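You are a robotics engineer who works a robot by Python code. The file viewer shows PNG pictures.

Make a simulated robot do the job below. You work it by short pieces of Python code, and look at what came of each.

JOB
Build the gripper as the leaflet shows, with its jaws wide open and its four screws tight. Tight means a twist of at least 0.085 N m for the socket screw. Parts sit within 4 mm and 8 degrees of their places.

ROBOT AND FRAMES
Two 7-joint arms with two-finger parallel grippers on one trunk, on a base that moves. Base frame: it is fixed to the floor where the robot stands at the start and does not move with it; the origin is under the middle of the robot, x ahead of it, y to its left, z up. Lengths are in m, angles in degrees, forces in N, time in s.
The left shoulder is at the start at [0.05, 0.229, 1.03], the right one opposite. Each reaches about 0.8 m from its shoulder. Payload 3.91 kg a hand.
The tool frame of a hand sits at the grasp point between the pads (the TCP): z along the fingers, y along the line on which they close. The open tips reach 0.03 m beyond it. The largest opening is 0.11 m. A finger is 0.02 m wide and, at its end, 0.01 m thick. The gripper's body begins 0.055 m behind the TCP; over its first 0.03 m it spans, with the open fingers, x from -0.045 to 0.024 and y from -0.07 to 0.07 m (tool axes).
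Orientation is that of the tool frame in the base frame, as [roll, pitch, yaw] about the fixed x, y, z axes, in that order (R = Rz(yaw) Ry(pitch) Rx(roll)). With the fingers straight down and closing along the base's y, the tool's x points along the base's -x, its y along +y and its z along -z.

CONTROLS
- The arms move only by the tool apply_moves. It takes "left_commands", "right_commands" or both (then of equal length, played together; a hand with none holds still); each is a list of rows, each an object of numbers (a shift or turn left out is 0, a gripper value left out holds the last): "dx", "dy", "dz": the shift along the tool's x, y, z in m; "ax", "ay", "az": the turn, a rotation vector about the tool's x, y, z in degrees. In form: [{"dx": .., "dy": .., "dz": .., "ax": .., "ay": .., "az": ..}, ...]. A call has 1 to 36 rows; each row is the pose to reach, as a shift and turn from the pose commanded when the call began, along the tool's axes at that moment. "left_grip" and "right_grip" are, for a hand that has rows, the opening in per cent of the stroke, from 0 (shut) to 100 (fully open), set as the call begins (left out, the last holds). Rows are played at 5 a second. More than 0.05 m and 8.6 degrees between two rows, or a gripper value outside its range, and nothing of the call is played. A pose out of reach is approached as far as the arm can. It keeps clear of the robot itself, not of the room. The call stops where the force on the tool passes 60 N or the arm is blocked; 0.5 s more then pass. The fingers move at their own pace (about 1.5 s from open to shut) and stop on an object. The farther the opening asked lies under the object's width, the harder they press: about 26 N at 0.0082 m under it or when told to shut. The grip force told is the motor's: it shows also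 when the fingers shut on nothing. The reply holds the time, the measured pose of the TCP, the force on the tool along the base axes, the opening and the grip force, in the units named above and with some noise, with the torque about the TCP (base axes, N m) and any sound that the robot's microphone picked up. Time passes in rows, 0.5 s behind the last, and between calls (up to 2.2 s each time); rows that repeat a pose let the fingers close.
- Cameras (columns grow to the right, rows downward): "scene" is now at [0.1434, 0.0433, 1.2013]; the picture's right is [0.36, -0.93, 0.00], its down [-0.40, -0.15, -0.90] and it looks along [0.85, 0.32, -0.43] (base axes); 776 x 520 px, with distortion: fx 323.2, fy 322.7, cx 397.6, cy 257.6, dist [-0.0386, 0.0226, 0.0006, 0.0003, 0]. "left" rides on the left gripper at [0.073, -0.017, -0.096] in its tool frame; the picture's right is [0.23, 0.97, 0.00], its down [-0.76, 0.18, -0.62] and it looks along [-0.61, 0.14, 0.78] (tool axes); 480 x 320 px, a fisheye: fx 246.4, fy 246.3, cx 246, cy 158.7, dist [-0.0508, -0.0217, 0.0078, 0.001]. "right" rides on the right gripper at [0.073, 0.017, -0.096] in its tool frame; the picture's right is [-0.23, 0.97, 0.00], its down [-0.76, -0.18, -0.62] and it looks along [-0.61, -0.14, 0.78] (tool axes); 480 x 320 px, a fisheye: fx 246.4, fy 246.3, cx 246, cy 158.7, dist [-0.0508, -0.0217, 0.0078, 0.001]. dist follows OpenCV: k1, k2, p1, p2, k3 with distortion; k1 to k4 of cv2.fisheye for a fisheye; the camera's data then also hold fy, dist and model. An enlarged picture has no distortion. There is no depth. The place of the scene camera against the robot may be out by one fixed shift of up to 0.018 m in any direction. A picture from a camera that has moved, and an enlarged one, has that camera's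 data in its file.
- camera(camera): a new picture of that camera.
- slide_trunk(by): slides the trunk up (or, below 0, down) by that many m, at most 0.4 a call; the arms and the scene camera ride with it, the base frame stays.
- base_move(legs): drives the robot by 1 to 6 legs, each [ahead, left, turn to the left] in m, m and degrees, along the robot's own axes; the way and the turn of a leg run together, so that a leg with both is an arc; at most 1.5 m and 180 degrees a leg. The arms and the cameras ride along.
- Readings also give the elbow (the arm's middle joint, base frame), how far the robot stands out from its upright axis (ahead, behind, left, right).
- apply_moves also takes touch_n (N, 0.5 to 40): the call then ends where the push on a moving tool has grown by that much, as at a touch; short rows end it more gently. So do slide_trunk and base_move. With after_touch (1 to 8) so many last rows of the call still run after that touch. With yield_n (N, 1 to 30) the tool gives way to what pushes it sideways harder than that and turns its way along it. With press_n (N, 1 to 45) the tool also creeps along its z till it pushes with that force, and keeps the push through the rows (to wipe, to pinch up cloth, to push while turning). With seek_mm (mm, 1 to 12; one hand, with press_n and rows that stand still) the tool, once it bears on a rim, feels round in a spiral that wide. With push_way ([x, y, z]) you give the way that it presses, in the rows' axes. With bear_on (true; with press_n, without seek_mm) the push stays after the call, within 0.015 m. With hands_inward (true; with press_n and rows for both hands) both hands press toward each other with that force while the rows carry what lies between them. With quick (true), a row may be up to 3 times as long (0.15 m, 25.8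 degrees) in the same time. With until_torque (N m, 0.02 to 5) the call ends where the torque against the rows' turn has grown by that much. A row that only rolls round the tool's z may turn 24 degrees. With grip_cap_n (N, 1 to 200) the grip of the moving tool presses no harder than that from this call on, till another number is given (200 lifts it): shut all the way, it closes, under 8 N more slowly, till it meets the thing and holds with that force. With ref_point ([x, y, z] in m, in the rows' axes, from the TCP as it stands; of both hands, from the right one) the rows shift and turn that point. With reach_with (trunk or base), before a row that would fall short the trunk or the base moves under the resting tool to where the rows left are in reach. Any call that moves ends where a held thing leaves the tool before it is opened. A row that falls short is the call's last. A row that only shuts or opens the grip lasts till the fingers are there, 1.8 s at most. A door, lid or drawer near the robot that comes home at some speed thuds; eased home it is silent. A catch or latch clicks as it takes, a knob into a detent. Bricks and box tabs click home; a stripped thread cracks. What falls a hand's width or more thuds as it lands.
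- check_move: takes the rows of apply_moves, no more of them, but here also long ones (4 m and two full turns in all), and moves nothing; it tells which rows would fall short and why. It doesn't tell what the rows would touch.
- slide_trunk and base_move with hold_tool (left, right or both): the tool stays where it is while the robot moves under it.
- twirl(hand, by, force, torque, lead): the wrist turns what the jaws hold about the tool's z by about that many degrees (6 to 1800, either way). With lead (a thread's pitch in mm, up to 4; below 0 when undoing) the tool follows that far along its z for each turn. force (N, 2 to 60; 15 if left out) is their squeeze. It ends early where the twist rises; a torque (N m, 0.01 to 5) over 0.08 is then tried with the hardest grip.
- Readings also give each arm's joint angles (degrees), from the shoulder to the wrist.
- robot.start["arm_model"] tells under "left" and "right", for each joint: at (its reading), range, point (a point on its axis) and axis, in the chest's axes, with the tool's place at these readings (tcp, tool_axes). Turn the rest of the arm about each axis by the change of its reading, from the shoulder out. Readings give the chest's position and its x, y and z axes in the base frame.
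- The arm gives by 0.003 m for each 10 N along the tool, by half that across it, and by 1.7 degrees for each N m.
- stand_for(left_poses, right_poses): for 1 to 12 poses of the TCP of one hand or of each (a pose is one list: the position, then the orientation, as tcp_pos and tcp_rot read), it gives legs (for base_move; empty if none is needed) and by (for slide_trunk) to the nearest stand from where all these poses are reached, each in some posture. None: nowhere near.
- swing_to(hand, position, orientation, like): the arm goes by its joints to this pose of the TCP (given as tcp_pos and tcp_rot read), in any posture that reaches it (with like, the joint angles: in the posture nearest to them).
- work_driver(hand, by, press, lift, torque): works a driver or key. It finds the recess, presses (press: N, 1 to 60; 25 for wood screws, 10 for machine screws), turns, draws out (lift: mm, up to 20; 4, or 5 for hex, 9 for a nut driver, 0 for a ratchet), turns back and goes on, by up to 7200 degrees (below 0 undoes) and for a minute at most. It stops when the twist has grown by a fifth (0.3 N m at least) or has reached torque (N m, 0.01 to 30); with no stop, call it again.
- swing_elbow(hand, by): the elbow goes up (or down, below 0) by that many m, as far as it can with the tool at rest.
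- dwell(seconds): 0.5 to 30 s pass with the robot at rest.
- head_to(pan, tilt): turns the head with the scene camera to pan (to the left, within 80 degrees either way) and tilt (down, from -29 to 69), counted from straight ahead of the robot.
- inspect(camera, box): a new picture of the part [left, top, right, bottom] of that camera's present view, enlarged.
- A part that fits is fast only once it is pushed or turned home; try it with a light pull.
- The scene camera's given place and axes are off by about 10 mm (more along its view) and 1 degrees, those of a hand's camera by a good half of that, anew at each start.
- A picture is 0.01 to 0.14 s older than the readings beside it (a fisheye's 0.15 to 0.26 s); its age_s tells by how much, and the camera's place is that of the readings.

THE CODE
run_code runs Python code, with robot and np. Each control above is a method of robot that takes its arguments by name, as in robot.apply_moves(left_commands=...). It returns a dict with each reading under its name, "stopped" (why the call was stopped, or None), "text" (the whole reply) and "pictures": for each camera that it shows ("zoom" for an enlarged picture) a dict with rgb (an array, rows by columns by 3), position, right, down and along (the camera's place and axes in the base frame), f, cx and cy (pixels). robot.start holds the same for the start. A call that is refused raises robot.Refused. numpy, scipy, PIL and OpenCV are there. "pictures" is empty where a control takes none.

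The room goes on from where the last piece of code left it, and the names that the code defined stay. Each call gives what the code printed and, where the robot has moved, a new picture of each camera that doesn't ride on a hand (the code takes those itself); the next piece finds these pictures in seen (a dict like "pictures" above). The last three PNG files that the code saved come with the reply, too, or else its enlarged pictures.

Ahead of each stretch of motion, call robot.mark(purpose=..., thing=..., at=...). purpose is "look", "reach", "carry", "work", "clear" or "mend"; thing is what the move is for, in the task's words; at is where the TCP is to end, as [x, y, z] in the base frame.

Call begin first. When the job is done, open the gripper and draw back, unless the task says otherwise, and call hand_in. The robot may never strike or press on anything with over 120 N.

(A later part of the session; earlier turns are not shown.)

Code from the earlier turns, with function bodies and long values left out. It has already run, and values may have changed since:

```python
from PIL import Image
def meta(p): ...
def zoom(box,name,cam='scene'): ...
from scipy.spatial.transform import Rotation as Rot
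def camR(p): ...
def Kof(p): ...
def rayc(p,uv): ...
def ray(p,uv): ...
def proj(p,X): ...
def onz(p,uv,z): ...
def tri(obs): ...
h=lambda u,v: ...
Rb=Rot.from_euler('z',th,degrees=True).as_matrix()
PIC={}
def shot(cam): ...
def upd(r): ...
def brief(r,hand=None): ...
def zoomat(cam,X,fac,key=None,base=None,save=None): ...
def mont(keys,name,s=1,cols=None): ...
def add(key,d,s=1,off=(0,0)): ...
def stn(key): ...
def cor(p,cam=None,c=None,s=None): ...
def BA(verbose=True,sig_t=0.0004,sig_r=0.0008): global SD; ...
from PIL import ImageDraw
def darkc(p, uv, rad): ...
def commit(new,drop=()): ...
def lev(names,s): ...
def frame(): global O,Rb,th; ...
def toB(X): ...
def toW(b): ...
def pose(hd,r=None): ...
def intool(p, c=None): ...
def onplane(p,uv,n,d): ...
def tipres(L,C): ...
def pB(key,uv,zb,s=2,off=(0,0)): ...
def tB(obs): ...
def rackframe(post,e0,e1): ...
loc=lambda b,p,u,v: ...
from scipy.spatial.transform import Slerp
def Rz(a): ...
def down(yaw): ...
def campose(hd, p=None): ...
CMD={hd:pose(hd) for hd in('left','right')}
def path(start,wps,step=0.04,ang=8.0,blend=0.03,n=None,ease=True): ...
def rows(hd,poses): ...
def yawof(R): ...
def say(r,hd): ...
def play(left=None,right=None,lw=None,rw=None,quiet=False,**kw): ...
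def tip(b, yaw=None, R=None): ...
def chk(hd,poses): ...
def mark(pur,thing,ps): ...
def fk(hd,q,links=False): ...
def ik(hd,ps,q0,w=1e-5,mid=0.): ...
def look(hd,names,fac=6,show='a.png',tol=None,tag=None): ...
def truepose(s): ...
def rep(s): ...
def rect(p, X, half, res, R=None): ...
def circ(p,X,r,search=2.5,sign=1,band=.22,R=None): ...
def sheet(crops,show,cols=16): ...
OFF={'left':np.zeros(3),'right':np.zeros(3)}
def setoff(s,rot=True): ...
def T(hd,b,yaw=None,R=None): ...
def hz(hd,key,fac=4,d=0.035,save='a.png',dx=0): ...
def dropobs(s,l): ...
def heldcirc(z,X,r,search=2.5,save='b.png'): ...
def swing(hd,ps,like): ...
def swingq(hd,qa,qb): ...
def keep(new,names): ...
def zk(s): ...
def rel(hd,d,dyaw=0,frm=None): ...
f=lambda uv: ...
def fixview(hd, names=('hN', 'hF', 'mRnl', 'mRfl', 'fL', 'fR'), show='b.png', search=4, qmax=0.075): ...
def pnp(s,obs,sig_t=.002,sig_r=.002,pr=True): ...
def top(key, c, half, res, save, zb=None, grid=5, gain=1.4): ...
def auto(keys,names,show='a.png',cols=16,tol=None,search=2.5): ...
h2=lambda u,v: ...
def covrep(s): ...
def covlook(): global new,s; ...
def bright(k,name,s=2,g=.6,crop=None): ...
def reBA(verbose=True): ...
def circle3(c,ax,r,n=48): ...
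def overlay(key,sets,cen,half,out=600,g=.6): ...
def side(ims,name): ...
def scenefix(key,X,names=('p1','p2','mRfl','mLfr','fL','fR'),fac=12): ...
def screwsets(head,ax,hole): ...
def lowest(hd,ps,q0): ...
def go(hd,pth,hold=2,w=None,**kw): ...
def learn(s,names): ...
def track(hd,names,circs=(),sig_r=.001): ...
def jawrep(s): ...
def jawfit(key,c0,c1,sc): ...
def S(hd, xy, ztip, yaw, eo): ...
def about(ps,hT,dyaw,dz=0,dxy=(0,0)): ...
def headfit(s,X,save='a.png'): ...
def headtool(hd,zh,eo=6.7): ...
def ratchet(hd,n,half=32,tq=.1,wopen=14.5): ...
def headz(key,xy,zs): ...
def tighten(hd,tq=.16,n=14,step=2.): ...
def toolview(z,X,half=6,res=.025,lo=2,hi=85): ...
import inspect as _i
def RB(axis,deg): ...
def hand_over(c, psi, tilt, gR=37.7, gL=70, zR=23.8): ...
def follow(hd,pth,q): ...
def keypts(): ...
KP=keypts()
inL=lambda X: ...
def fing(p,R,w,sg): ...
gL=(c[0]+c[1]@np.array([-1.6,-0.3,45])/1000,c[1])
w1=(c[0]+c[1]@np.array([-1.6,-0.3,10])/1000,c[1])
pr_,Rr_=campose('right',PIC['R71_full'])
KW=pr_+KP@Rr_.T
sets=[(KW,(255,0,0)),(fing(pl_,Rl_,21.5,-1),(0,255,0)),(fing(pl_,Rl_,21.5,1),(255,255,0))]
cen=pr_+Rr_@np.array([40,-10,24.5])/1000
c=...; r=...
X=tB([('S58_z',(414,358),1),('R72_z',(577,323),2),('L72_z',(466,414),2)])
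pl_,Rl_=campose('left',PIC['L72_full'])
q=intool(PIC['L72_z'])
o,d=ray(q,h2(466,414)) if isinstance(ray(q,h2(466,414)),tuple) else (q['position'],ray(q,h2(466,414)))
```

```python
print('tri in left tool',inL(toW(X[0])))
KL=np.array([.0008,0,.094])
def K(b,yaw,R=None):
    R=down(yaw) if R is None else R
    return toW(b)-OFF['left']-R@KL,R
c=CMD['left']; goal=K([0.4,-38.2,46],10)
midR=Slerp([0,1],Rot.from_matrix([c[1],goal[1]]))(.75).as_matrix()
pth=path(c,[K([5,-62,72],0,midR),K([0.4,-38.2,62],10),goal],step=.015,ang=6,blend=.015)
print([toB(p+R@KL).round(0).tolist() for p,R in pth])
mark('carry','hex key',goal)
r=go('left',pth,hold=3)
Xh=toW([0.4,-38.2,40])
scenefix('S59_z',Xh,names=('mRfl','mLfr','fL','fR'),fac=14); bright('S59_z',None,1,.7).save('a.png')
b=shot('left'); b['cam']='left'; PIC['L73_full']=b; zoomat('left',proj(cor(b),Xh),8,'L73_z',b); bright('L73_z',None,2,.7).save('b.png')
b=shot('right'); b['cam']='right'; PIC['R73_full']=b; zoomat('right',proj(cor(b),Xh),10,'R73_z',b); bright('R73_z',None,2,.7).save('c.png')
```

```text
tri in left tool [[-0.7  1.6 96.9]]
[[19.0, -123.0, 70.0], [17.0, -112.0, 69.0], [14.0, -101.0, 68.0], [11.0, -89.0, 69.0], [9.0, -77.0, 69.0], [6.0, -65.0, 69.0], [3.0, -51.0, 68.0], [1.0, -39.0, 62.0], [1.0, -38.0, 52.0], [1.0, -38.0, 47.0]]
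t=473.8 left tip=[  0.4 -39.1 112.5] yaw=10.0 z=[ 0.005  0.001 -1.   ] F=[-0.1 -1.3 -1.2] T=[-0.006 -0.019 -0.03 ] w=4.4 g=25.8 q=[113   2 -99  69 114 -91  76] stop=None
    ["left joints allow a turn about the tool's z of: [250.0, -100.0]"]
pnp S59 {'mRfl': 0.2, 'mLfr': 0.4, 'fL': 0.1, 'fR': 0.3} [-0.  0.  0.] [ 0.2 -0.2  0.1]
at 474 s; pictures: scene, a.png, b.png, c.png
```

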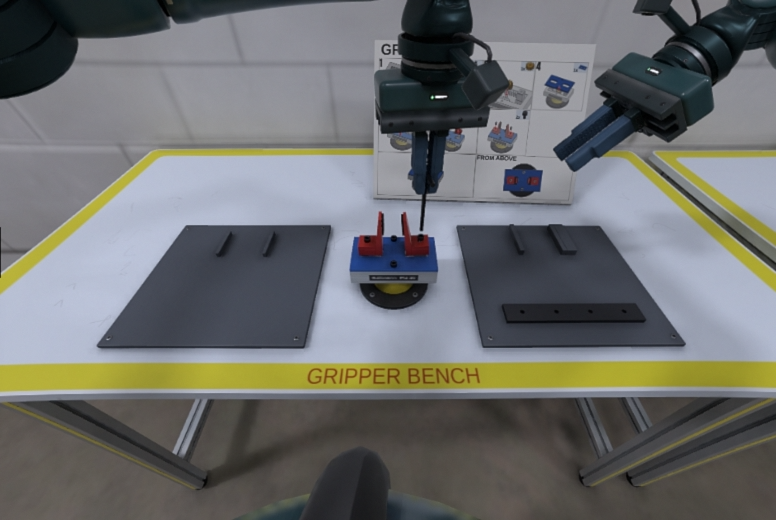

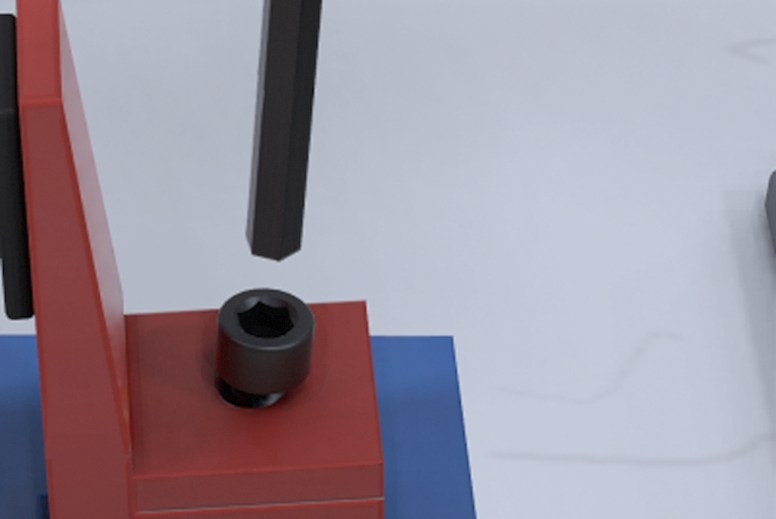

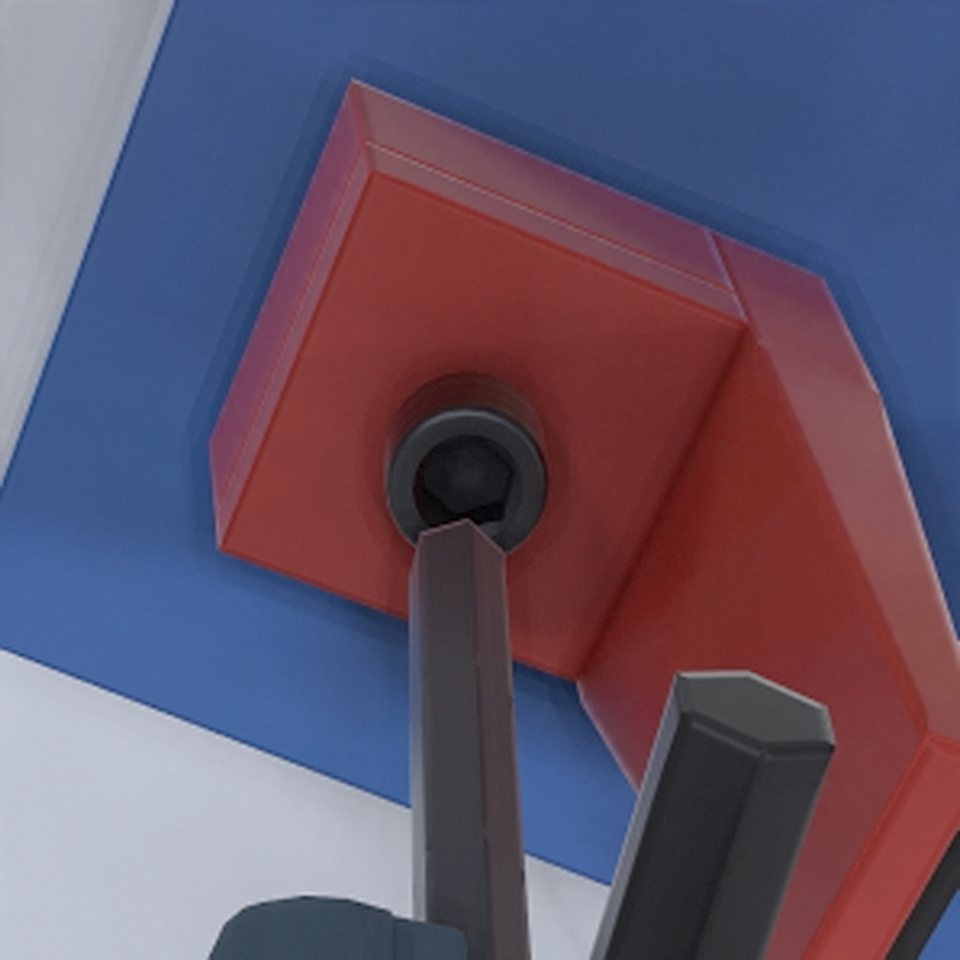

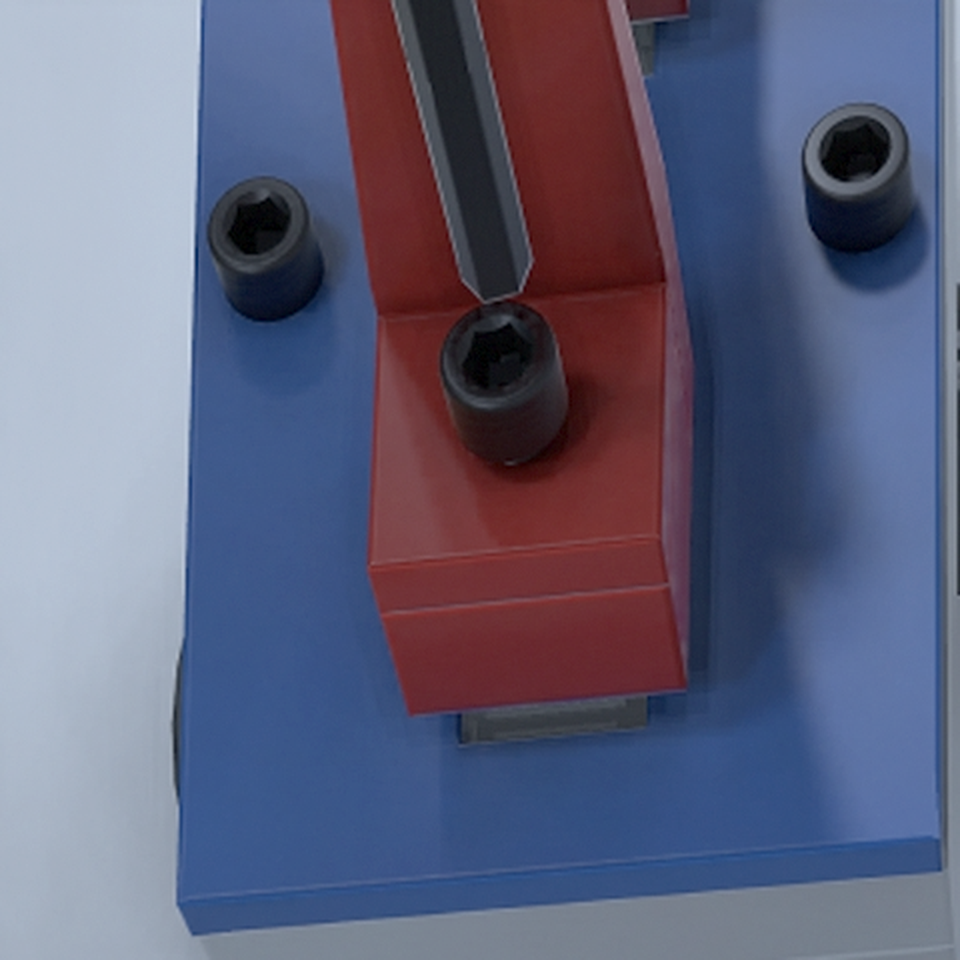

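```python
def reltip(obs,H):
    # obs: (key,head uv,tip uv,scale); H head place (B). each camera is shifted so that its head ray passes through H
    Hw=toW(H); A=[];bb=[]; cams=[]
    for k,uh,ut,sc in obs:
        p=cor(k); f=lambda u:(np.array(u,float)+.5)/sc-.5
        dh=ray(p,f(uh)); dh/=np.linalg.norm(dh); o=Hw-dh*((Hw-p['position'])@dh)
        dt=ray(p,f(ut)); dt/=np.linalg.norm(dt); M=np.eye(3)-np.outer(dt,dt); A.append(M); bb.append(M@o)
    X=np.linalg.lstsq(np.vstack(A),np.concatenate(bb),rcond=None)[0]
    print('tip - head',(toB(X)-H).round(2),'res',[round(np.linalg.norm(M@X-b_)*1000,2) for M,b_ in zip(A,bb)]); return toB(X)-H
print(tB([('S59_z',(266,314),1),('L73_z',(467,484),2),('R73_z',(497,357),2)]), pB('S59_z',(266,314),36.3,1))
d=reltip([('S59_z',(266,314),(274,244),1),('L73_z',(467,484),(460,562),2),('R73_z',(497,357),(496,268),2)],np.array([.4,-38.2,36.3]))
q=intool(PIC['L73_z']); o=q['position']; dd=ray(q,h2(460,562))
for zz in (.093,.094,.095,.097): print('ray',((o+dd*(zz-o[2])/dd[2])*1000).round(2))
pl_,Rl_=campose('left',PIC['L73_full']); print('tip in tool by pose',inL(toW(np.array([.4,-38.2,36.3])+d)))
```

```text
(array([  0.5, -38.5,  36.6]), [0.4, 0.3, 0.2]) [  0.9523 -38.1575  36.3   ]
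tip - head [ 1.4  -0.05  8.37] res [np.float64(0.51), np.float64(0.16), np.float64(0.36)]
ray [ 0.93  0.2  93.  ]
ray [ 0.55  0.31 94.  ]
ray [ 0.17  0.42 95.  ]
ray [-0.59  0.65 97.  ]
tip in tool by pose [[-0.4  1.2 97.1]]
at 474 s; pictures: none, as the robot has not moved
```

```python
KL=np.array([-.0002,.0005,.0955])
g=rel('left',[-1.2,0,-2.5]); mark('work','jaw screw',rel('left',[-1.2,0,-15]))
r=go('left',[g],hold=1)
P0=CMD['left']
r=upd(robot.work_driver(hand='left',by=2000,press=10,lift=5,torque=0.16)); CMD['left']=pose('left')
print(r['text']); say(r,'left'); print('key tip read',toB(pose('left')[0]+pose('left')[1]@KL).round(1))
scenefix('S60_z',Xh,names=('mRfl','mLfr','fL','fR'),fac=10); bright('S60_z',None,1,.7).save('a.png')
hz('left','L74',fac=4,d=.075,save=None); bright('L74_z',None,2,.7).save('b.png')
b=shot('right'); b['cam']='right'; PIC['R74_full']=b; zoomat('right',proj(cor(b),Xh),10,'R74_z',b); bright('R74_z',None,2,.7).save('c.png')
```

```text
t=474.4 left tip=[ -2.  -38.4 108.8] yaw=10.0 z=[ 0.005  0.001 -1.   ] F=[-0.4 -1.2 -0.2] T=[ 0.025  0.013 -0.03 ] w=4.4 g=25.7 q=[113   2 -99  70 114 -91  76] stop=None
    ["left joints allow a turn about the tool's z of: [250.0, -100.0]"]
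clock: 544.7
left_tcp_pos: [0.6838, 0.2591, 0.9972]
left_tcp_rot: [-179.9, -0.5, -8.9]
left_wrist_force: [1.0, 0.0, 0.4]
left_ft_torque: [-0.04, 0.02, 0.02]
left_width: 0.0044
left_gripper_force: 25.8
left_joint angles: [94.8, 1.9, -73.7, 71.1, 88.9, -106.7, -137.1]
left_elbow: [0.491, 0.474, 1.1021]
right_tcp_pos: [0.7786, 0.0809, 1.0202]
right_tcp_rot: [179.7, -45.4, 118.4]
right_wrist_force: [0.3, -0.2, 0.4]
right_ft_torque: [-0.05, 0.01, -0.01]
right_width: 0.0185
right_gripper_force: 0.2
right_joint angles: [83.6, 49.8, -62.4, 73.0, 123.7, -97.0, 111.1]
right_elbow: [0.607, -0.1961, 1.0518]
trunk travel left (down, up): [-0.288, 0.215]
robot x, y, heading: [0.2173, 0.1528, 17.9]
stands out: [0.586, 0.295, 0.295, 0.522]
chest position: [0.2175, 0.1549, 1.0684]
chest axes: [[0.9513, 0.3082, 0.0], [-0.3082, 0.9513, 0.0], [0.0, 0.0, 1.0]]
head pan, tilt: [0.0, 44.9]
turned: 292.0
t=544.7 left tip=[ -0.9 -38.1 106.8] yaw=152.8 z=[ 0.009 -0.002 -1.   ] F=[ 0.9 -0.3  0.4] T=[-0.032  0.032  0.02 ] w=4.4 g=25.8 q=[  95    2  -74   71   89 -107 -137] stop=None
    ['turned: 292.0']
key tip read [ -0.7 -38.6  41.3]
pnp S60 {'mRfl': 0.3, 'mLfr': 0.3, 'fL': 0.2, 'fR': 0.2} [-0.  0.  0.] [ 0.2 -0.2  0.1]
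at 545 s; pictures: scene, a.png, b.png, c.png
```

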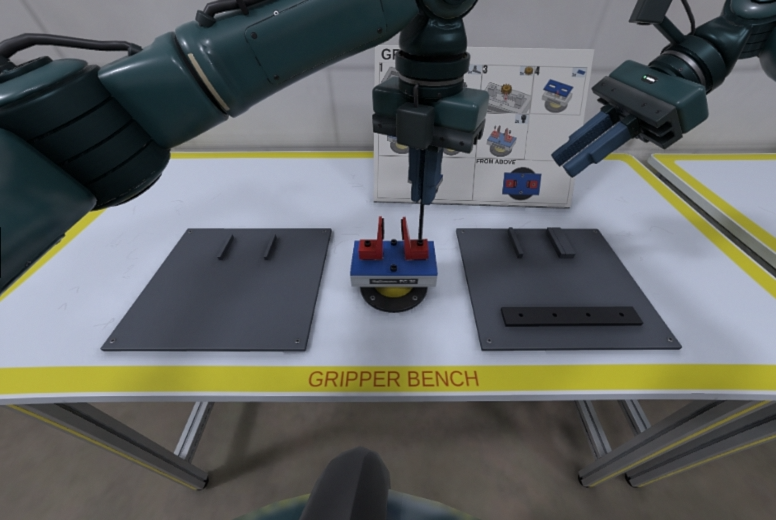

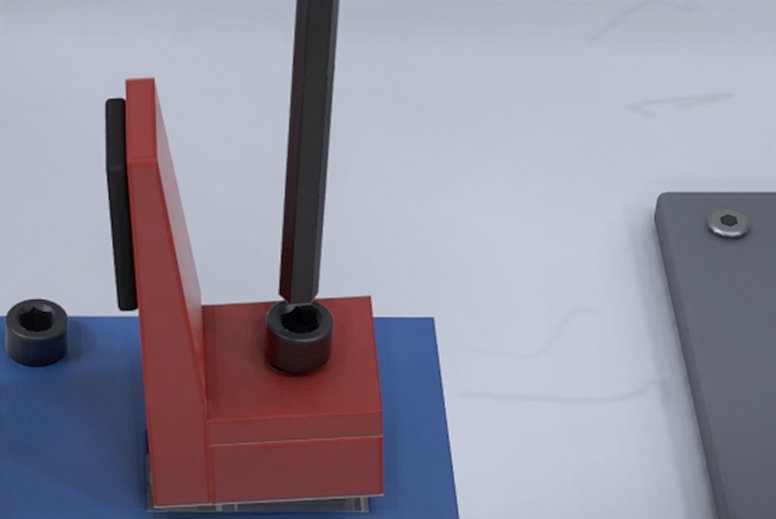

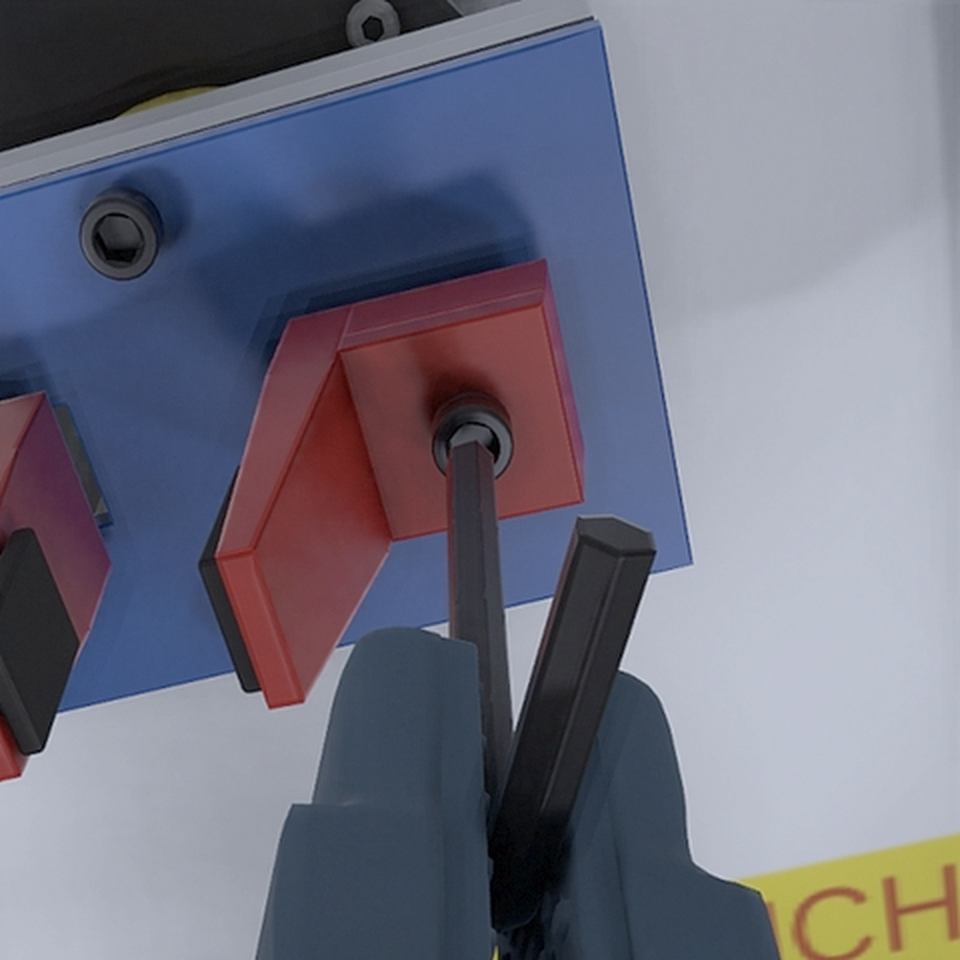

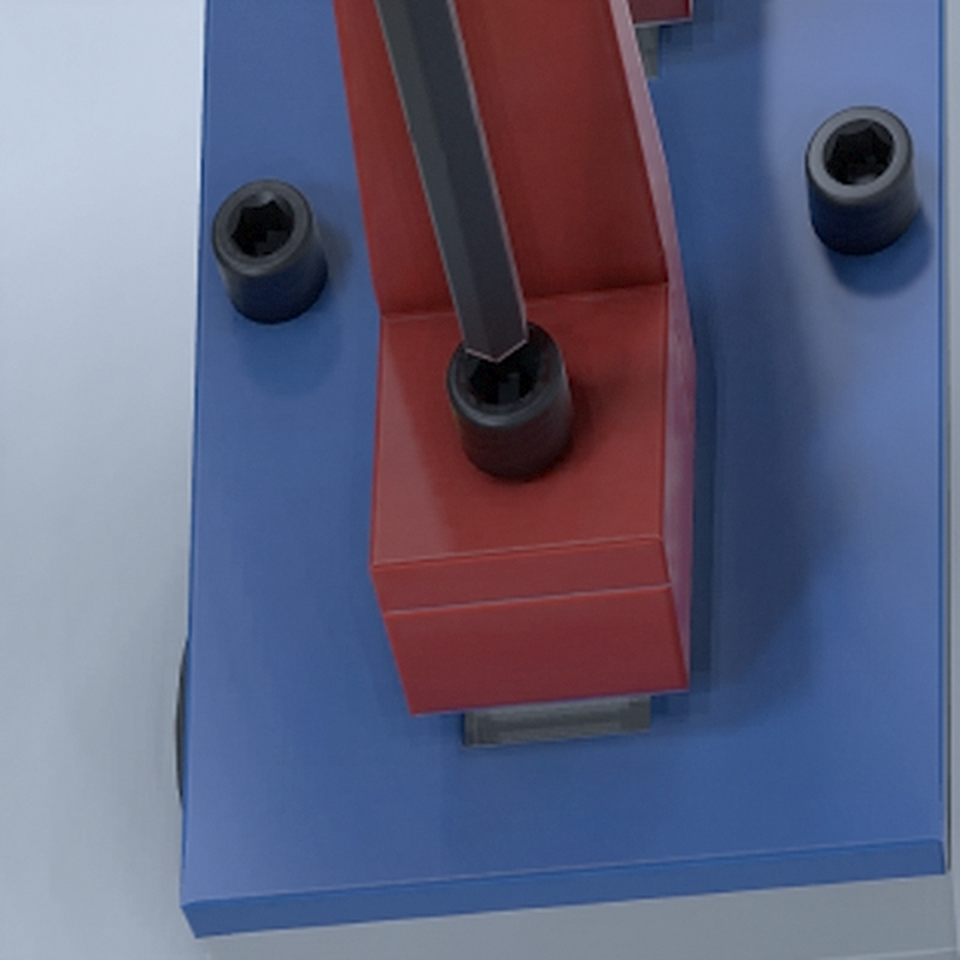

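```python
print({k:v for k,v in r.items() if k not in('pictures','text') and not k.startswith(('left_','right_'))})
print(tB([('S60_z',(299,320),1),('L74_z',(473,444),2),('R74_z',(501,378),2)]), tB([('S60_z',(299,320),1),('R74_z',(501,378),2)]))
for z in (34,34.5,35): print(pB('S60_z',(299,320),z,1))
b=PIC['L74_full']; zoomat('left',proj(cor(b),toW([.4,-38.3,34.5])),12,'L74_h',b); bright('L74_h',None,2,.55).save('a.png')
zoomat('scene',toW([.4,-38.3,34.5]),24,'S60_h'); bright('S60_h',None,1,.5).save('b.png')
```

```text
{'stopped': None, 'clock': 544.7, 'trunk travel left (down, up)': [-0.288, 0.215], 'robot x, y, heading': [0.2173, 0.1528, 17.9], 'stands out': [0.586, 0.295, 0.295, 0.522], 'chest position': [0.2175, 0.1549, 1.0684], 'chest axes': [[0.9513, 0.3082, 0.0], [-0.3082, 0.9513, 0.0], [0.0, 0.0, 1.0]], 'head pan, tilt': [0.0, 44.9], 'turned': 292.0}
(array([ -0. , -38.2,  34.4]), [0.5, 0.4, 0.2]) (array([  0.1, -37.9,  34.2]), [0.3, 0.3])
[  0.6436 -37.7188  34.    ]
[  0.0734 -37.6581  34.5   ]
[ -0.4968 -37.5975  35.    ]
at 545 s; pictures: a.png, b.png
```

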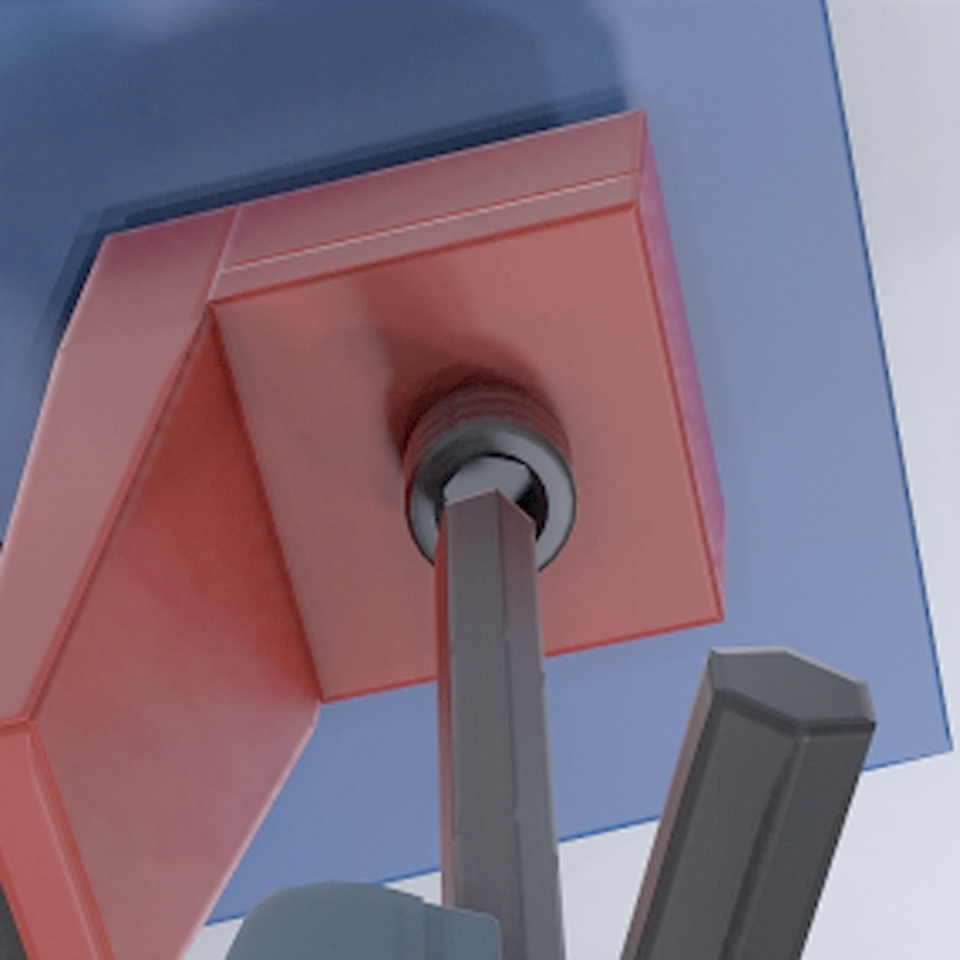

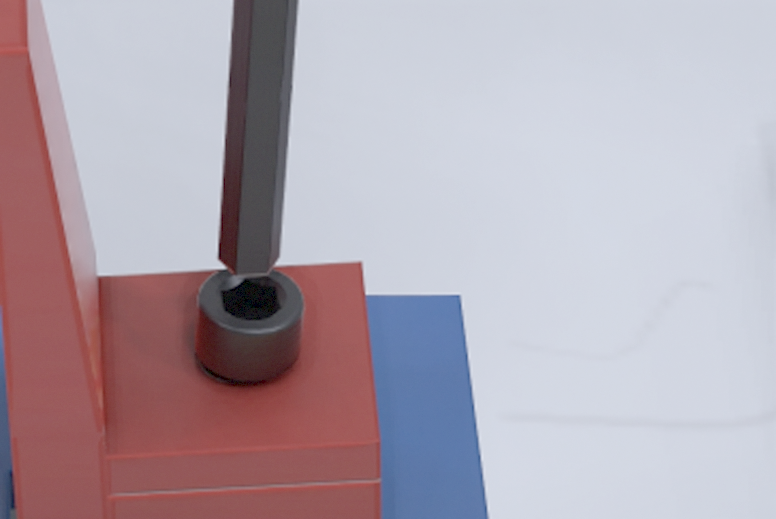

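```python
def hexpts(c,az,r=2.95,n=6):
    V=[np.array([np.cos(np.radians(az+60*i)),np.sin(np.radians(az+60*i)),0])*r for i in range(7)]
    return np.array([toW(np.array(c)+V[i]*(1-t)+V[i+1]*t) for i in range(6) for t in np.arange(n)/n])
def topv(key,c,half=7,out=420,g=.45):
    p=cor(key); im,G=rect(p,toW(c),half,2*half/out); a=(im/255.)**g; a=(a-np.percentile(a,1))/(np.percentile(a,90)-np.percentile(a,1)); return Image.fromarray((np.clip(a,0,1)*255).astype(np.uint8))
b=PIC['R74_full']; zoomat('right',proj(cor(b),toW([.1,-38.1,34.4])),14,'R74_h',b)
H=[.1,-38.1,34.4]
side([topv(k,H) for k in('S60_h','R74_h','L74_h')],'a.png')
print('key yaw',yawof(pose('left')[1]), 'corner az mod 60',yawof(pose('left')[1])%60)
```

```text
key yaw 152.77801143716968 corner az mod 60 32.77801143716968
at 545 s; pictures: a.png
```

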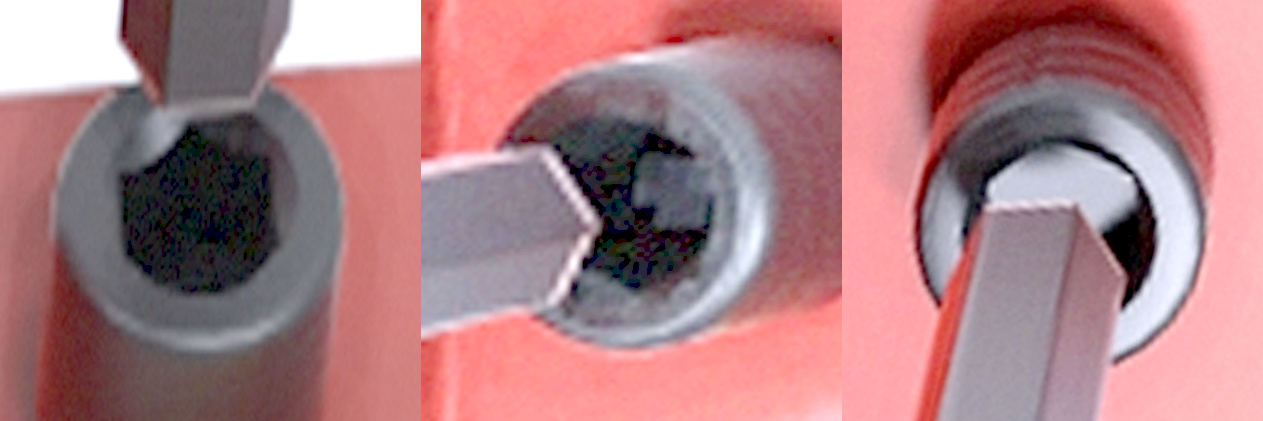

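```python
def ramp(total,step):
    n=int(np.ceil(abs(total)/step+.9)); w=np.ones(n)
    if n>2: w[0]=.6; w[-1]=.5
    return np.cumsum(w)/w.sum()*total
def roll(total,step=23,pre=(),hold=0,off=(0,0,0),**kw):
    # pure roll of the left tool about its z (+ = tightening); pre: rows of shifts (mm, tool axes) played first
    c=CMD['left']; rw=[dict(dx=p[0]/1000,dy=p[1]/1000,dz=p[2]/1000) for p in pre]; base=rw[-1] if rw else {}
    rw+=[dict(base,az=float(a)) for a in ramp(total,step)]; rw+=[rw[-1]]*hold
    r=upd(robot.apply_moves(left_commands=rw,**kw))
    if r['stopped'] or 'press_n' in kw: CMD['left']=pose('left')
    else: CMD['left']=(c[0]+c[1]@np.array(pre[-1] if len(pre) else (0,0,0))/1000,c[1]@Rot.from_euler('z',total,degrees=True).as_matrix())
    say(r,'left'); print('   key tip read',toB(pose('left')[0]+pose('left')[1]@KL).round(1)); return r
NV=[75]
def views(H,show=True):
    n=NV[0]; NV[0]+=1; X=toW(np.array(H)+[0,0,2]); ks=('S%d_z'%n,'L%d_z'%n,'R%d_z'%n)
    scenefix(ks[0],X,names=('mRfl','mLfr','fL','fR'),fac=22)
    for hd,k,f in(('left',ks[1],11),('right',ks[2],14)):
        b=shot(hd); b['cam']=hd; PIC[k[:-2]+'_full']=b; zoomat(hd,proj(cor(b),X),f,k,b)
    if show: side([bright(k,None,1,.6) for k in ks],'a.png')
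    return ks
mark('work','jaw screw',CMD['left'])
r=roll(-272.2,pre=[(0,0,-1)],hold=2)
ks=views(H); print(ks,[PIC[k]['rgb'].shape for k in ks])
```

```text
t=548.1 left tip=[  0.2 -37.3 108.3] yaw=65.0 z=[ 0.005 -0.001 -1.   ] F=[-0.3 -0.1  0. ] T=[ 0.032  0.032 -0.02 ] w=4.4 g=25.9 q=[107   3 -92  71 106 -95 133] stop=None
    ["left joints allow a turn about the tool's z of: [300.0, -40.0]"]
   key tip read [  0.2 -37.   42.8]
pnp S75 {'mRfl': 0.5, 'mLfr': 0.3, 'fL': 0.2, 'fR': 0.2} [ 0.    0.   -0.01] [ 0.3 -0.5  0. ]
('S75_z', 'L75_z', 'R75_z') [(519, 776, 3), (480, 480, 3), (480, 480, 3)]
at 548 s; pictures: scene, a.png
```

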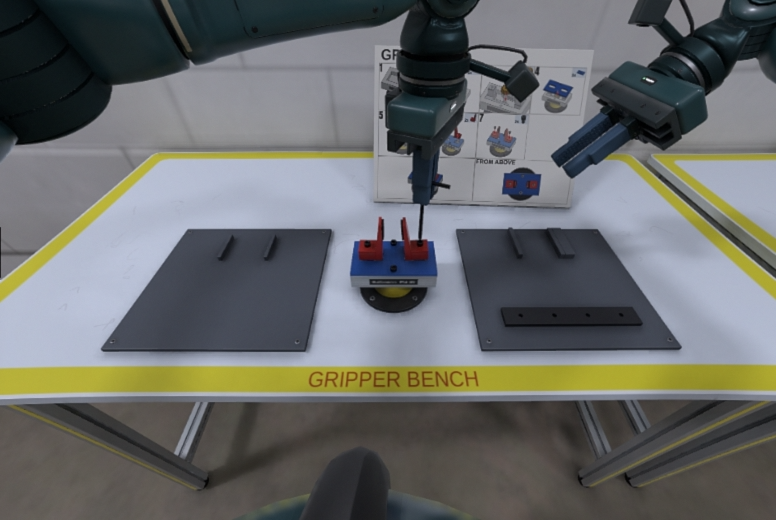

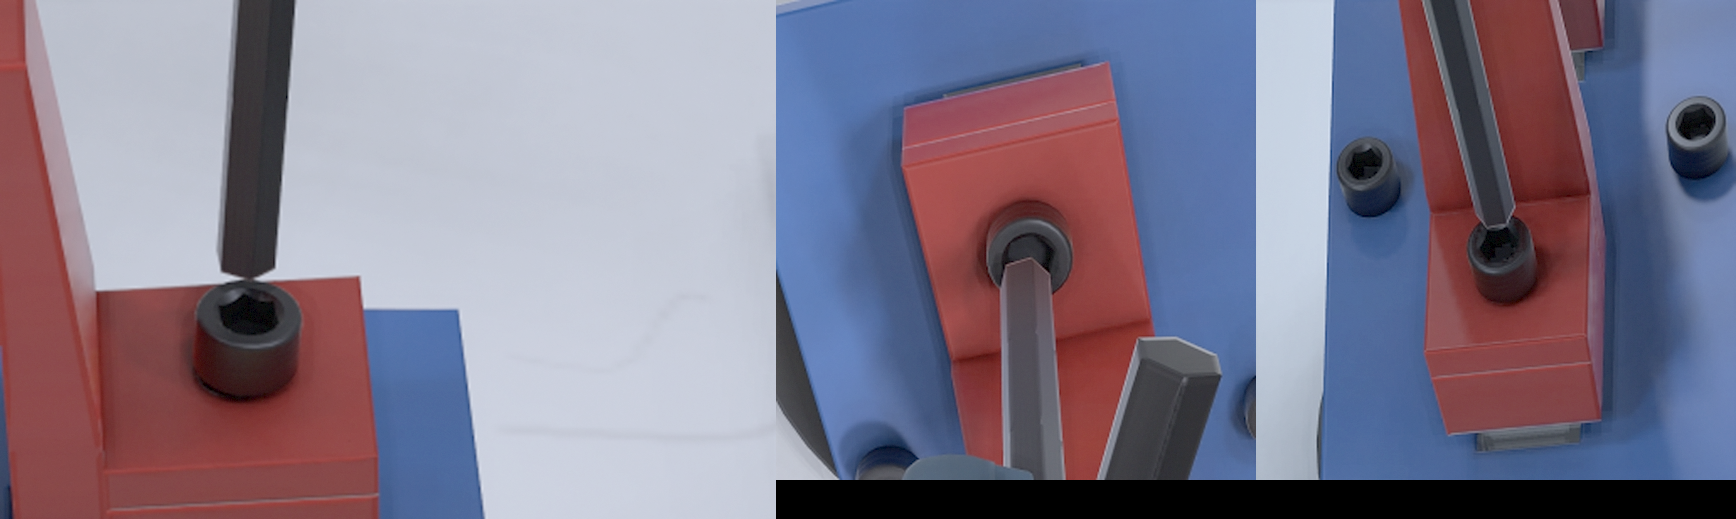

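```python
d=reltip([(ks[0],(248,313),(247,259),1),(ks[1],(254,256),(250,281),1),(ks[2],(245,248),(239,212),1)],np.array(H))
def insert(d,depth=4.2,tn=3):
    w1=rel('left',[-d[0],-d[1],min(0,-(d[2]-2))]); w2=rel('left',[-d[0],-d[1],-d[2]-depth])
    z0=toB(pose('left')[0])[2]; mark('work','screw',w2)
    r=go('left',[w1,w1]+path(w1,[w2],step=.0012,ease=False),hold=1,touch_n=tn)
    print('   depth about %.1f'%(z0-toB(pose('left')[0])[2]-d[2]),'key tip read',toB(pose('left')[0]+pose('left')[1]@KL).round(1)); return r
if np.hypot(d[0],d[1])<1.5:
    r=insert(d); ks=views(H)
```

```text
tip - head [0.43 0.37 6.22] res [np.float64(0.06), np.float64(0.2), np.float64(0.17)]
t=550.0 left tip=[ -1.9 -38.5  97.8] yaw=64.8 z=[ 0.006 -0.003 -1.   ] F=[ 0.3 -0.2  2. ] T=[-0.041  0.003 -0.03 ] w=4.4 g=25.7 q=[106   3 -92  72 105 -94 134] stop=None
    ["left joints allow a turn about the tool's z of: [300.0, -40.0]"]
   depth about 4.3 key tip read [ -1.8 -38.3  32.3]
pnp S76 {'mRfl': 0.3, 'mLfr': 0.2, 'fL': 0.1, 'fR': 0.2} [ 0.  0. -0.] [ 0.2 -0.3  0.1]
at 550 s; pictures: scene, a.png
```

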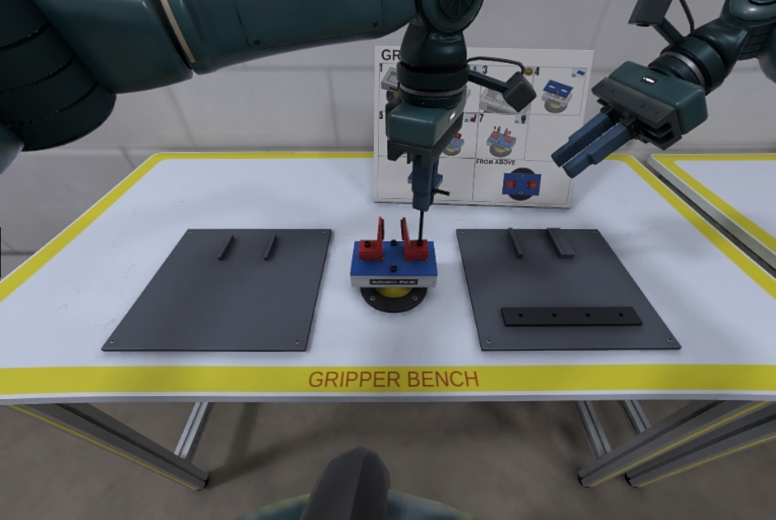

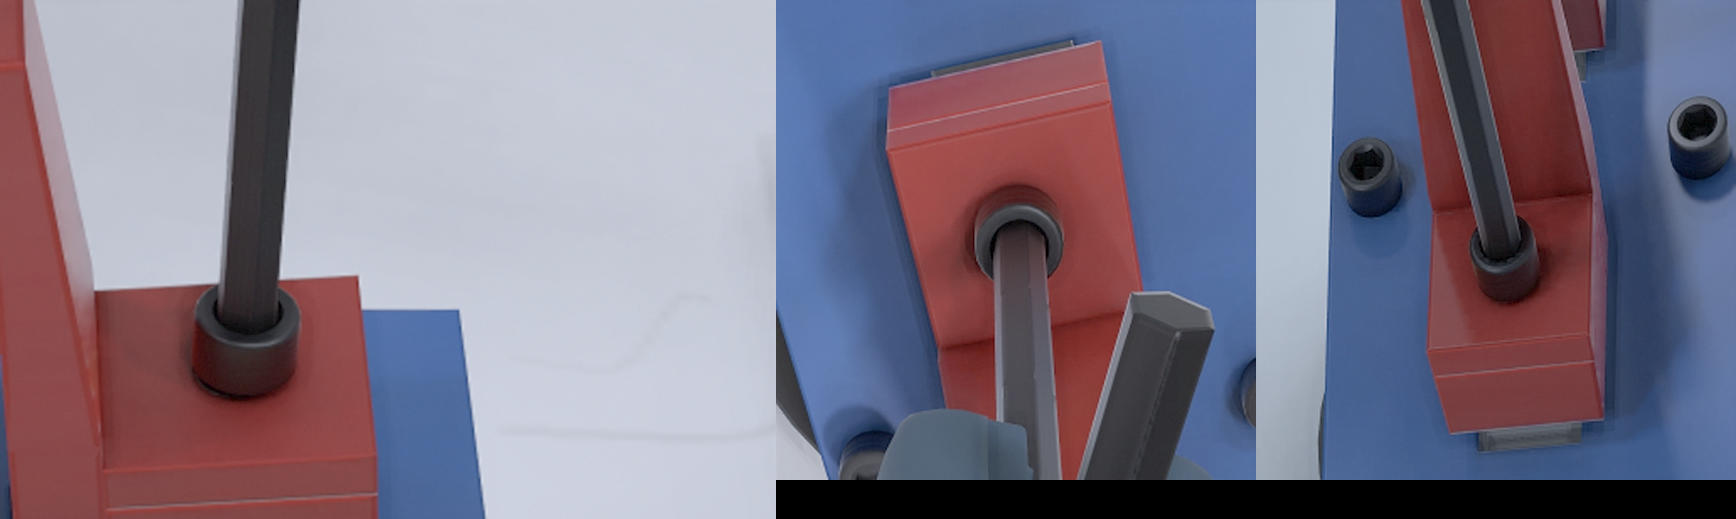

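```python
INS=CMD['left']; mark('work','jaw screw',INS)
r=roll(290,step=16,hold=2,until_torque=.1)
ks=views(H)
```

```text
t=554.5 left tip=[ -2.1 -37.2  97.9] yaw=134.7 z=[ 0.009 -0.006 -1.   ] F=[ 0.5 -0.7  2.3] T=[ 0.016  0.016 -0.02 ] w=4.4 g=26.4 q=[  98    3  -80   72   94 -101 -155] stop=None
    ["left joints allow a turn about the tool's z of: [10.0, -330.0]"]
   key tip read [ -2.  -37.8  32.4]
pnp S77 {'mRfl': 0.3, 'mLfr': 0.3, 'fL': 0.2, 'fR': 0.2} [ 0.  0. -0.] [ 0.2 -0.3  0.1]
at 555 s; pictures: scene, a.png
```

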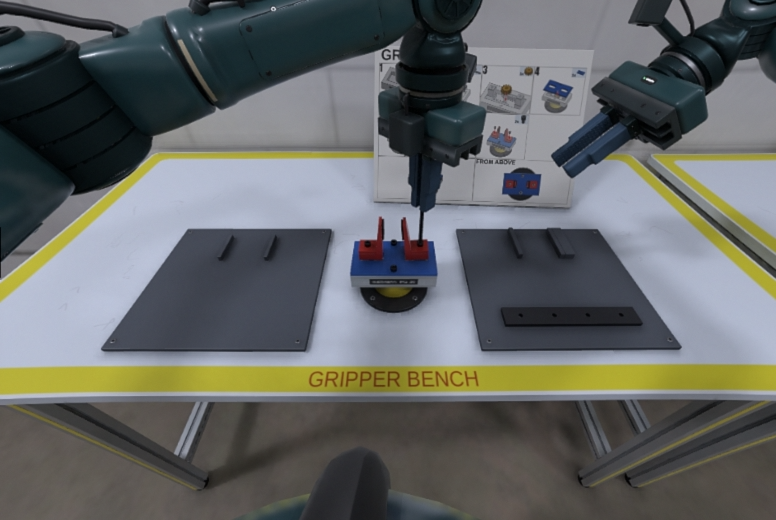

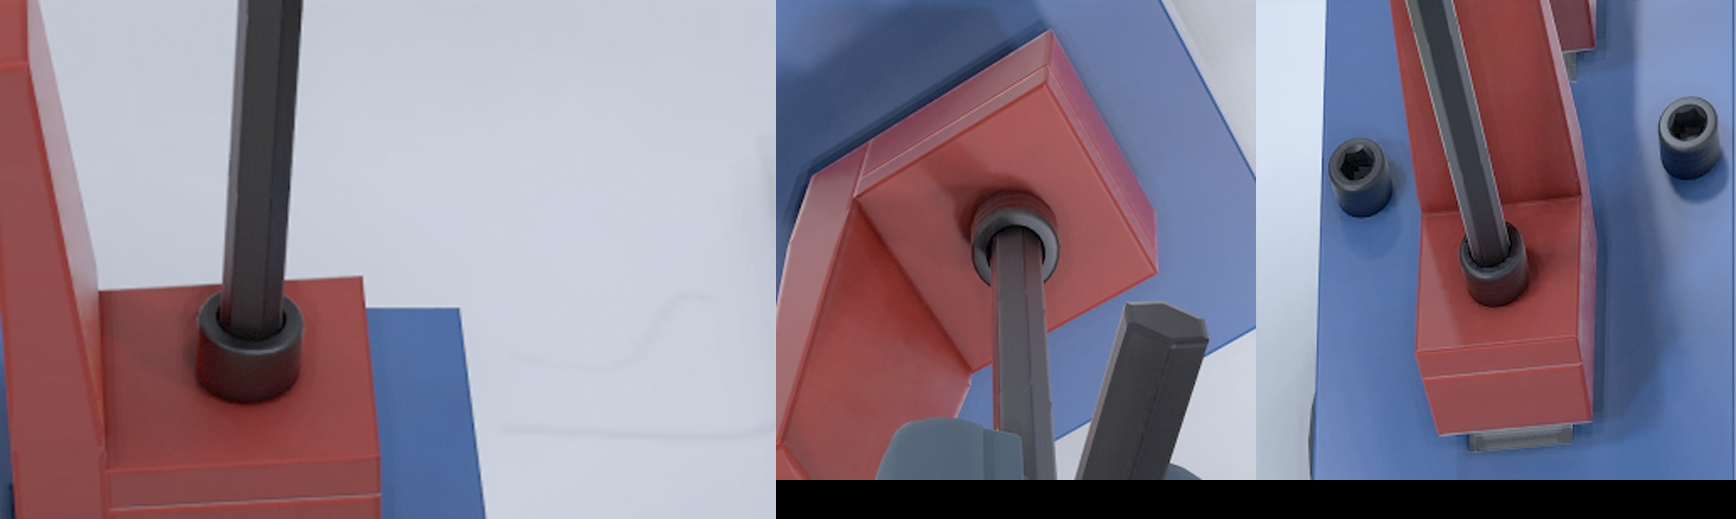

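```python
mark('work','jaw screw',CMD['left'])
r=roll(-303,pre=[(0,0,-4),(0,0,-7),(0,0,-7)],hold=2)
H=[.1,-38.1,33.6]; ks=views(H)
```

```text
t=558.6 left tip=[  0.  -38.6 106.6] yaw=77.8 z=[ 0.006 -0.007 -1.   ] F=[-0.6  0.7  0.5] T=[0.047 0.016 0.01 ] w=4.4 g=25.7 q=[108   3 -94  71 108 -93 146] stop=None
    ["left joints allow a turn about the tool's z of: [320.0, -30.0]"]
   key tip read [ -0.1 -38.7  41.1]
pnp S78 {'mRfl': 0.5, 'mLfr': 0.2, 'fL': 0.2, 'fR': 0.2} [-0.    0.01 -0.01] [ 0.3 -0.5 -0.1]
at 559 s; pictures: scene, a.png
```

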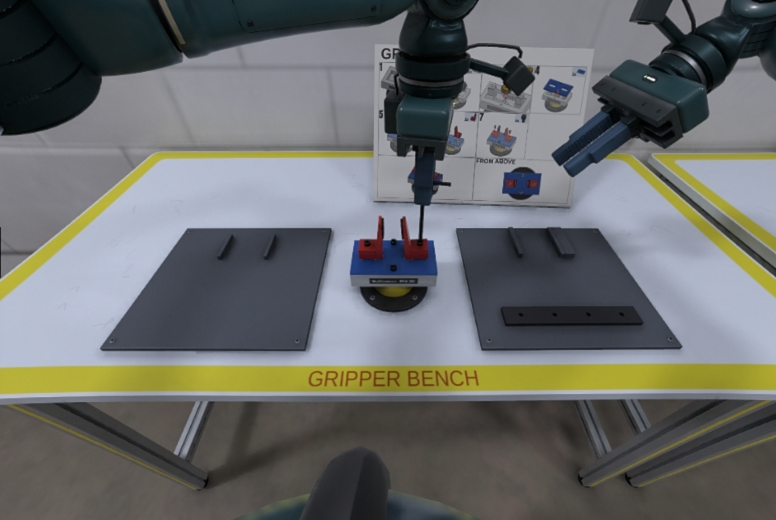

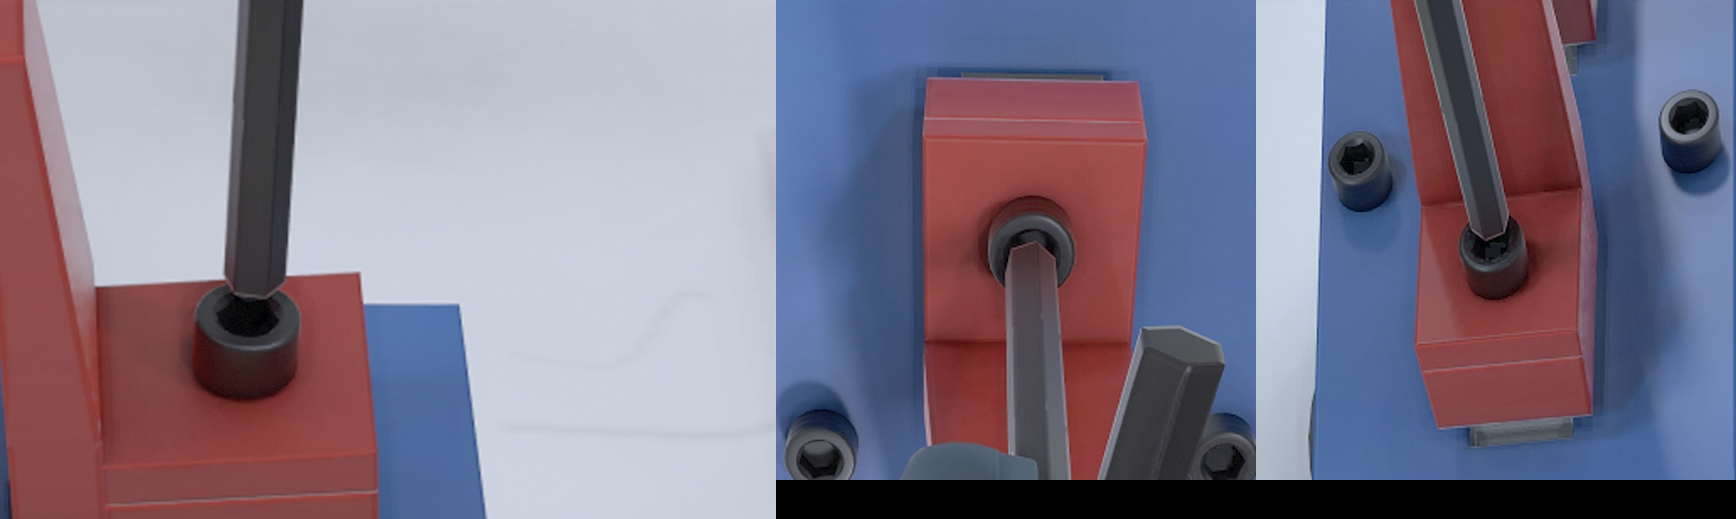

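```python
d=reltip([(ks[0],(247,315),(255,280),1),(ks[1],(256,250),(255,266),1),(ks[2],(236,247),(232,221),1)],np.array(H))
def hexview(ks,H,azs,save='a.png',idx=(0,1,2)):
    out=[]
    for i in idx:
        k=ks[i]; Xc,rr,q,_=circ(cor(k),toW(H),4.9,search=1.5) if False else (toW(H),0,0,0)
        I=topv(k,toB(Xc)); dr=ImageDraw.Draw(I); out.append(I)
        for a in range(6):
            t=np.radians(azs+60*a)
            dr.line([210-np.sin(t)*170,210-np.cos(t)*170,210-np.sin(t)*205,210-np.cos(t)*205],fill=(0,255,0),width=2)
    side(out,save)
def hexv(obs,z,azs,save='b.png'):
    out=[]
    for k,uv in obs:
        I=topv(k,pB(k,uv,z,1)); dr=ImageDraw.Draw(I); out.append(I)
        for a in range(6):
            t=np.radians(azs+60*a); dr.line([210-np.sin(t)*105,210-np.cos(t)*105,210-np.sin(t)*150,210-np.cos(t)*150],fill=(0,255,0),width=1)
    side(out,save)
hexv([(ks[0],(247,315)),(ks[1],(256,250)),(ks[2],(236,247))],33.6,yawof(pose('left')[1]))
```

```text
tip - head [ 0.11 -0.1   4.57] res [np.float64(0.5), np.float64(0.16), np.float64(0.34)]
at 559 s; pictures: b.png
```

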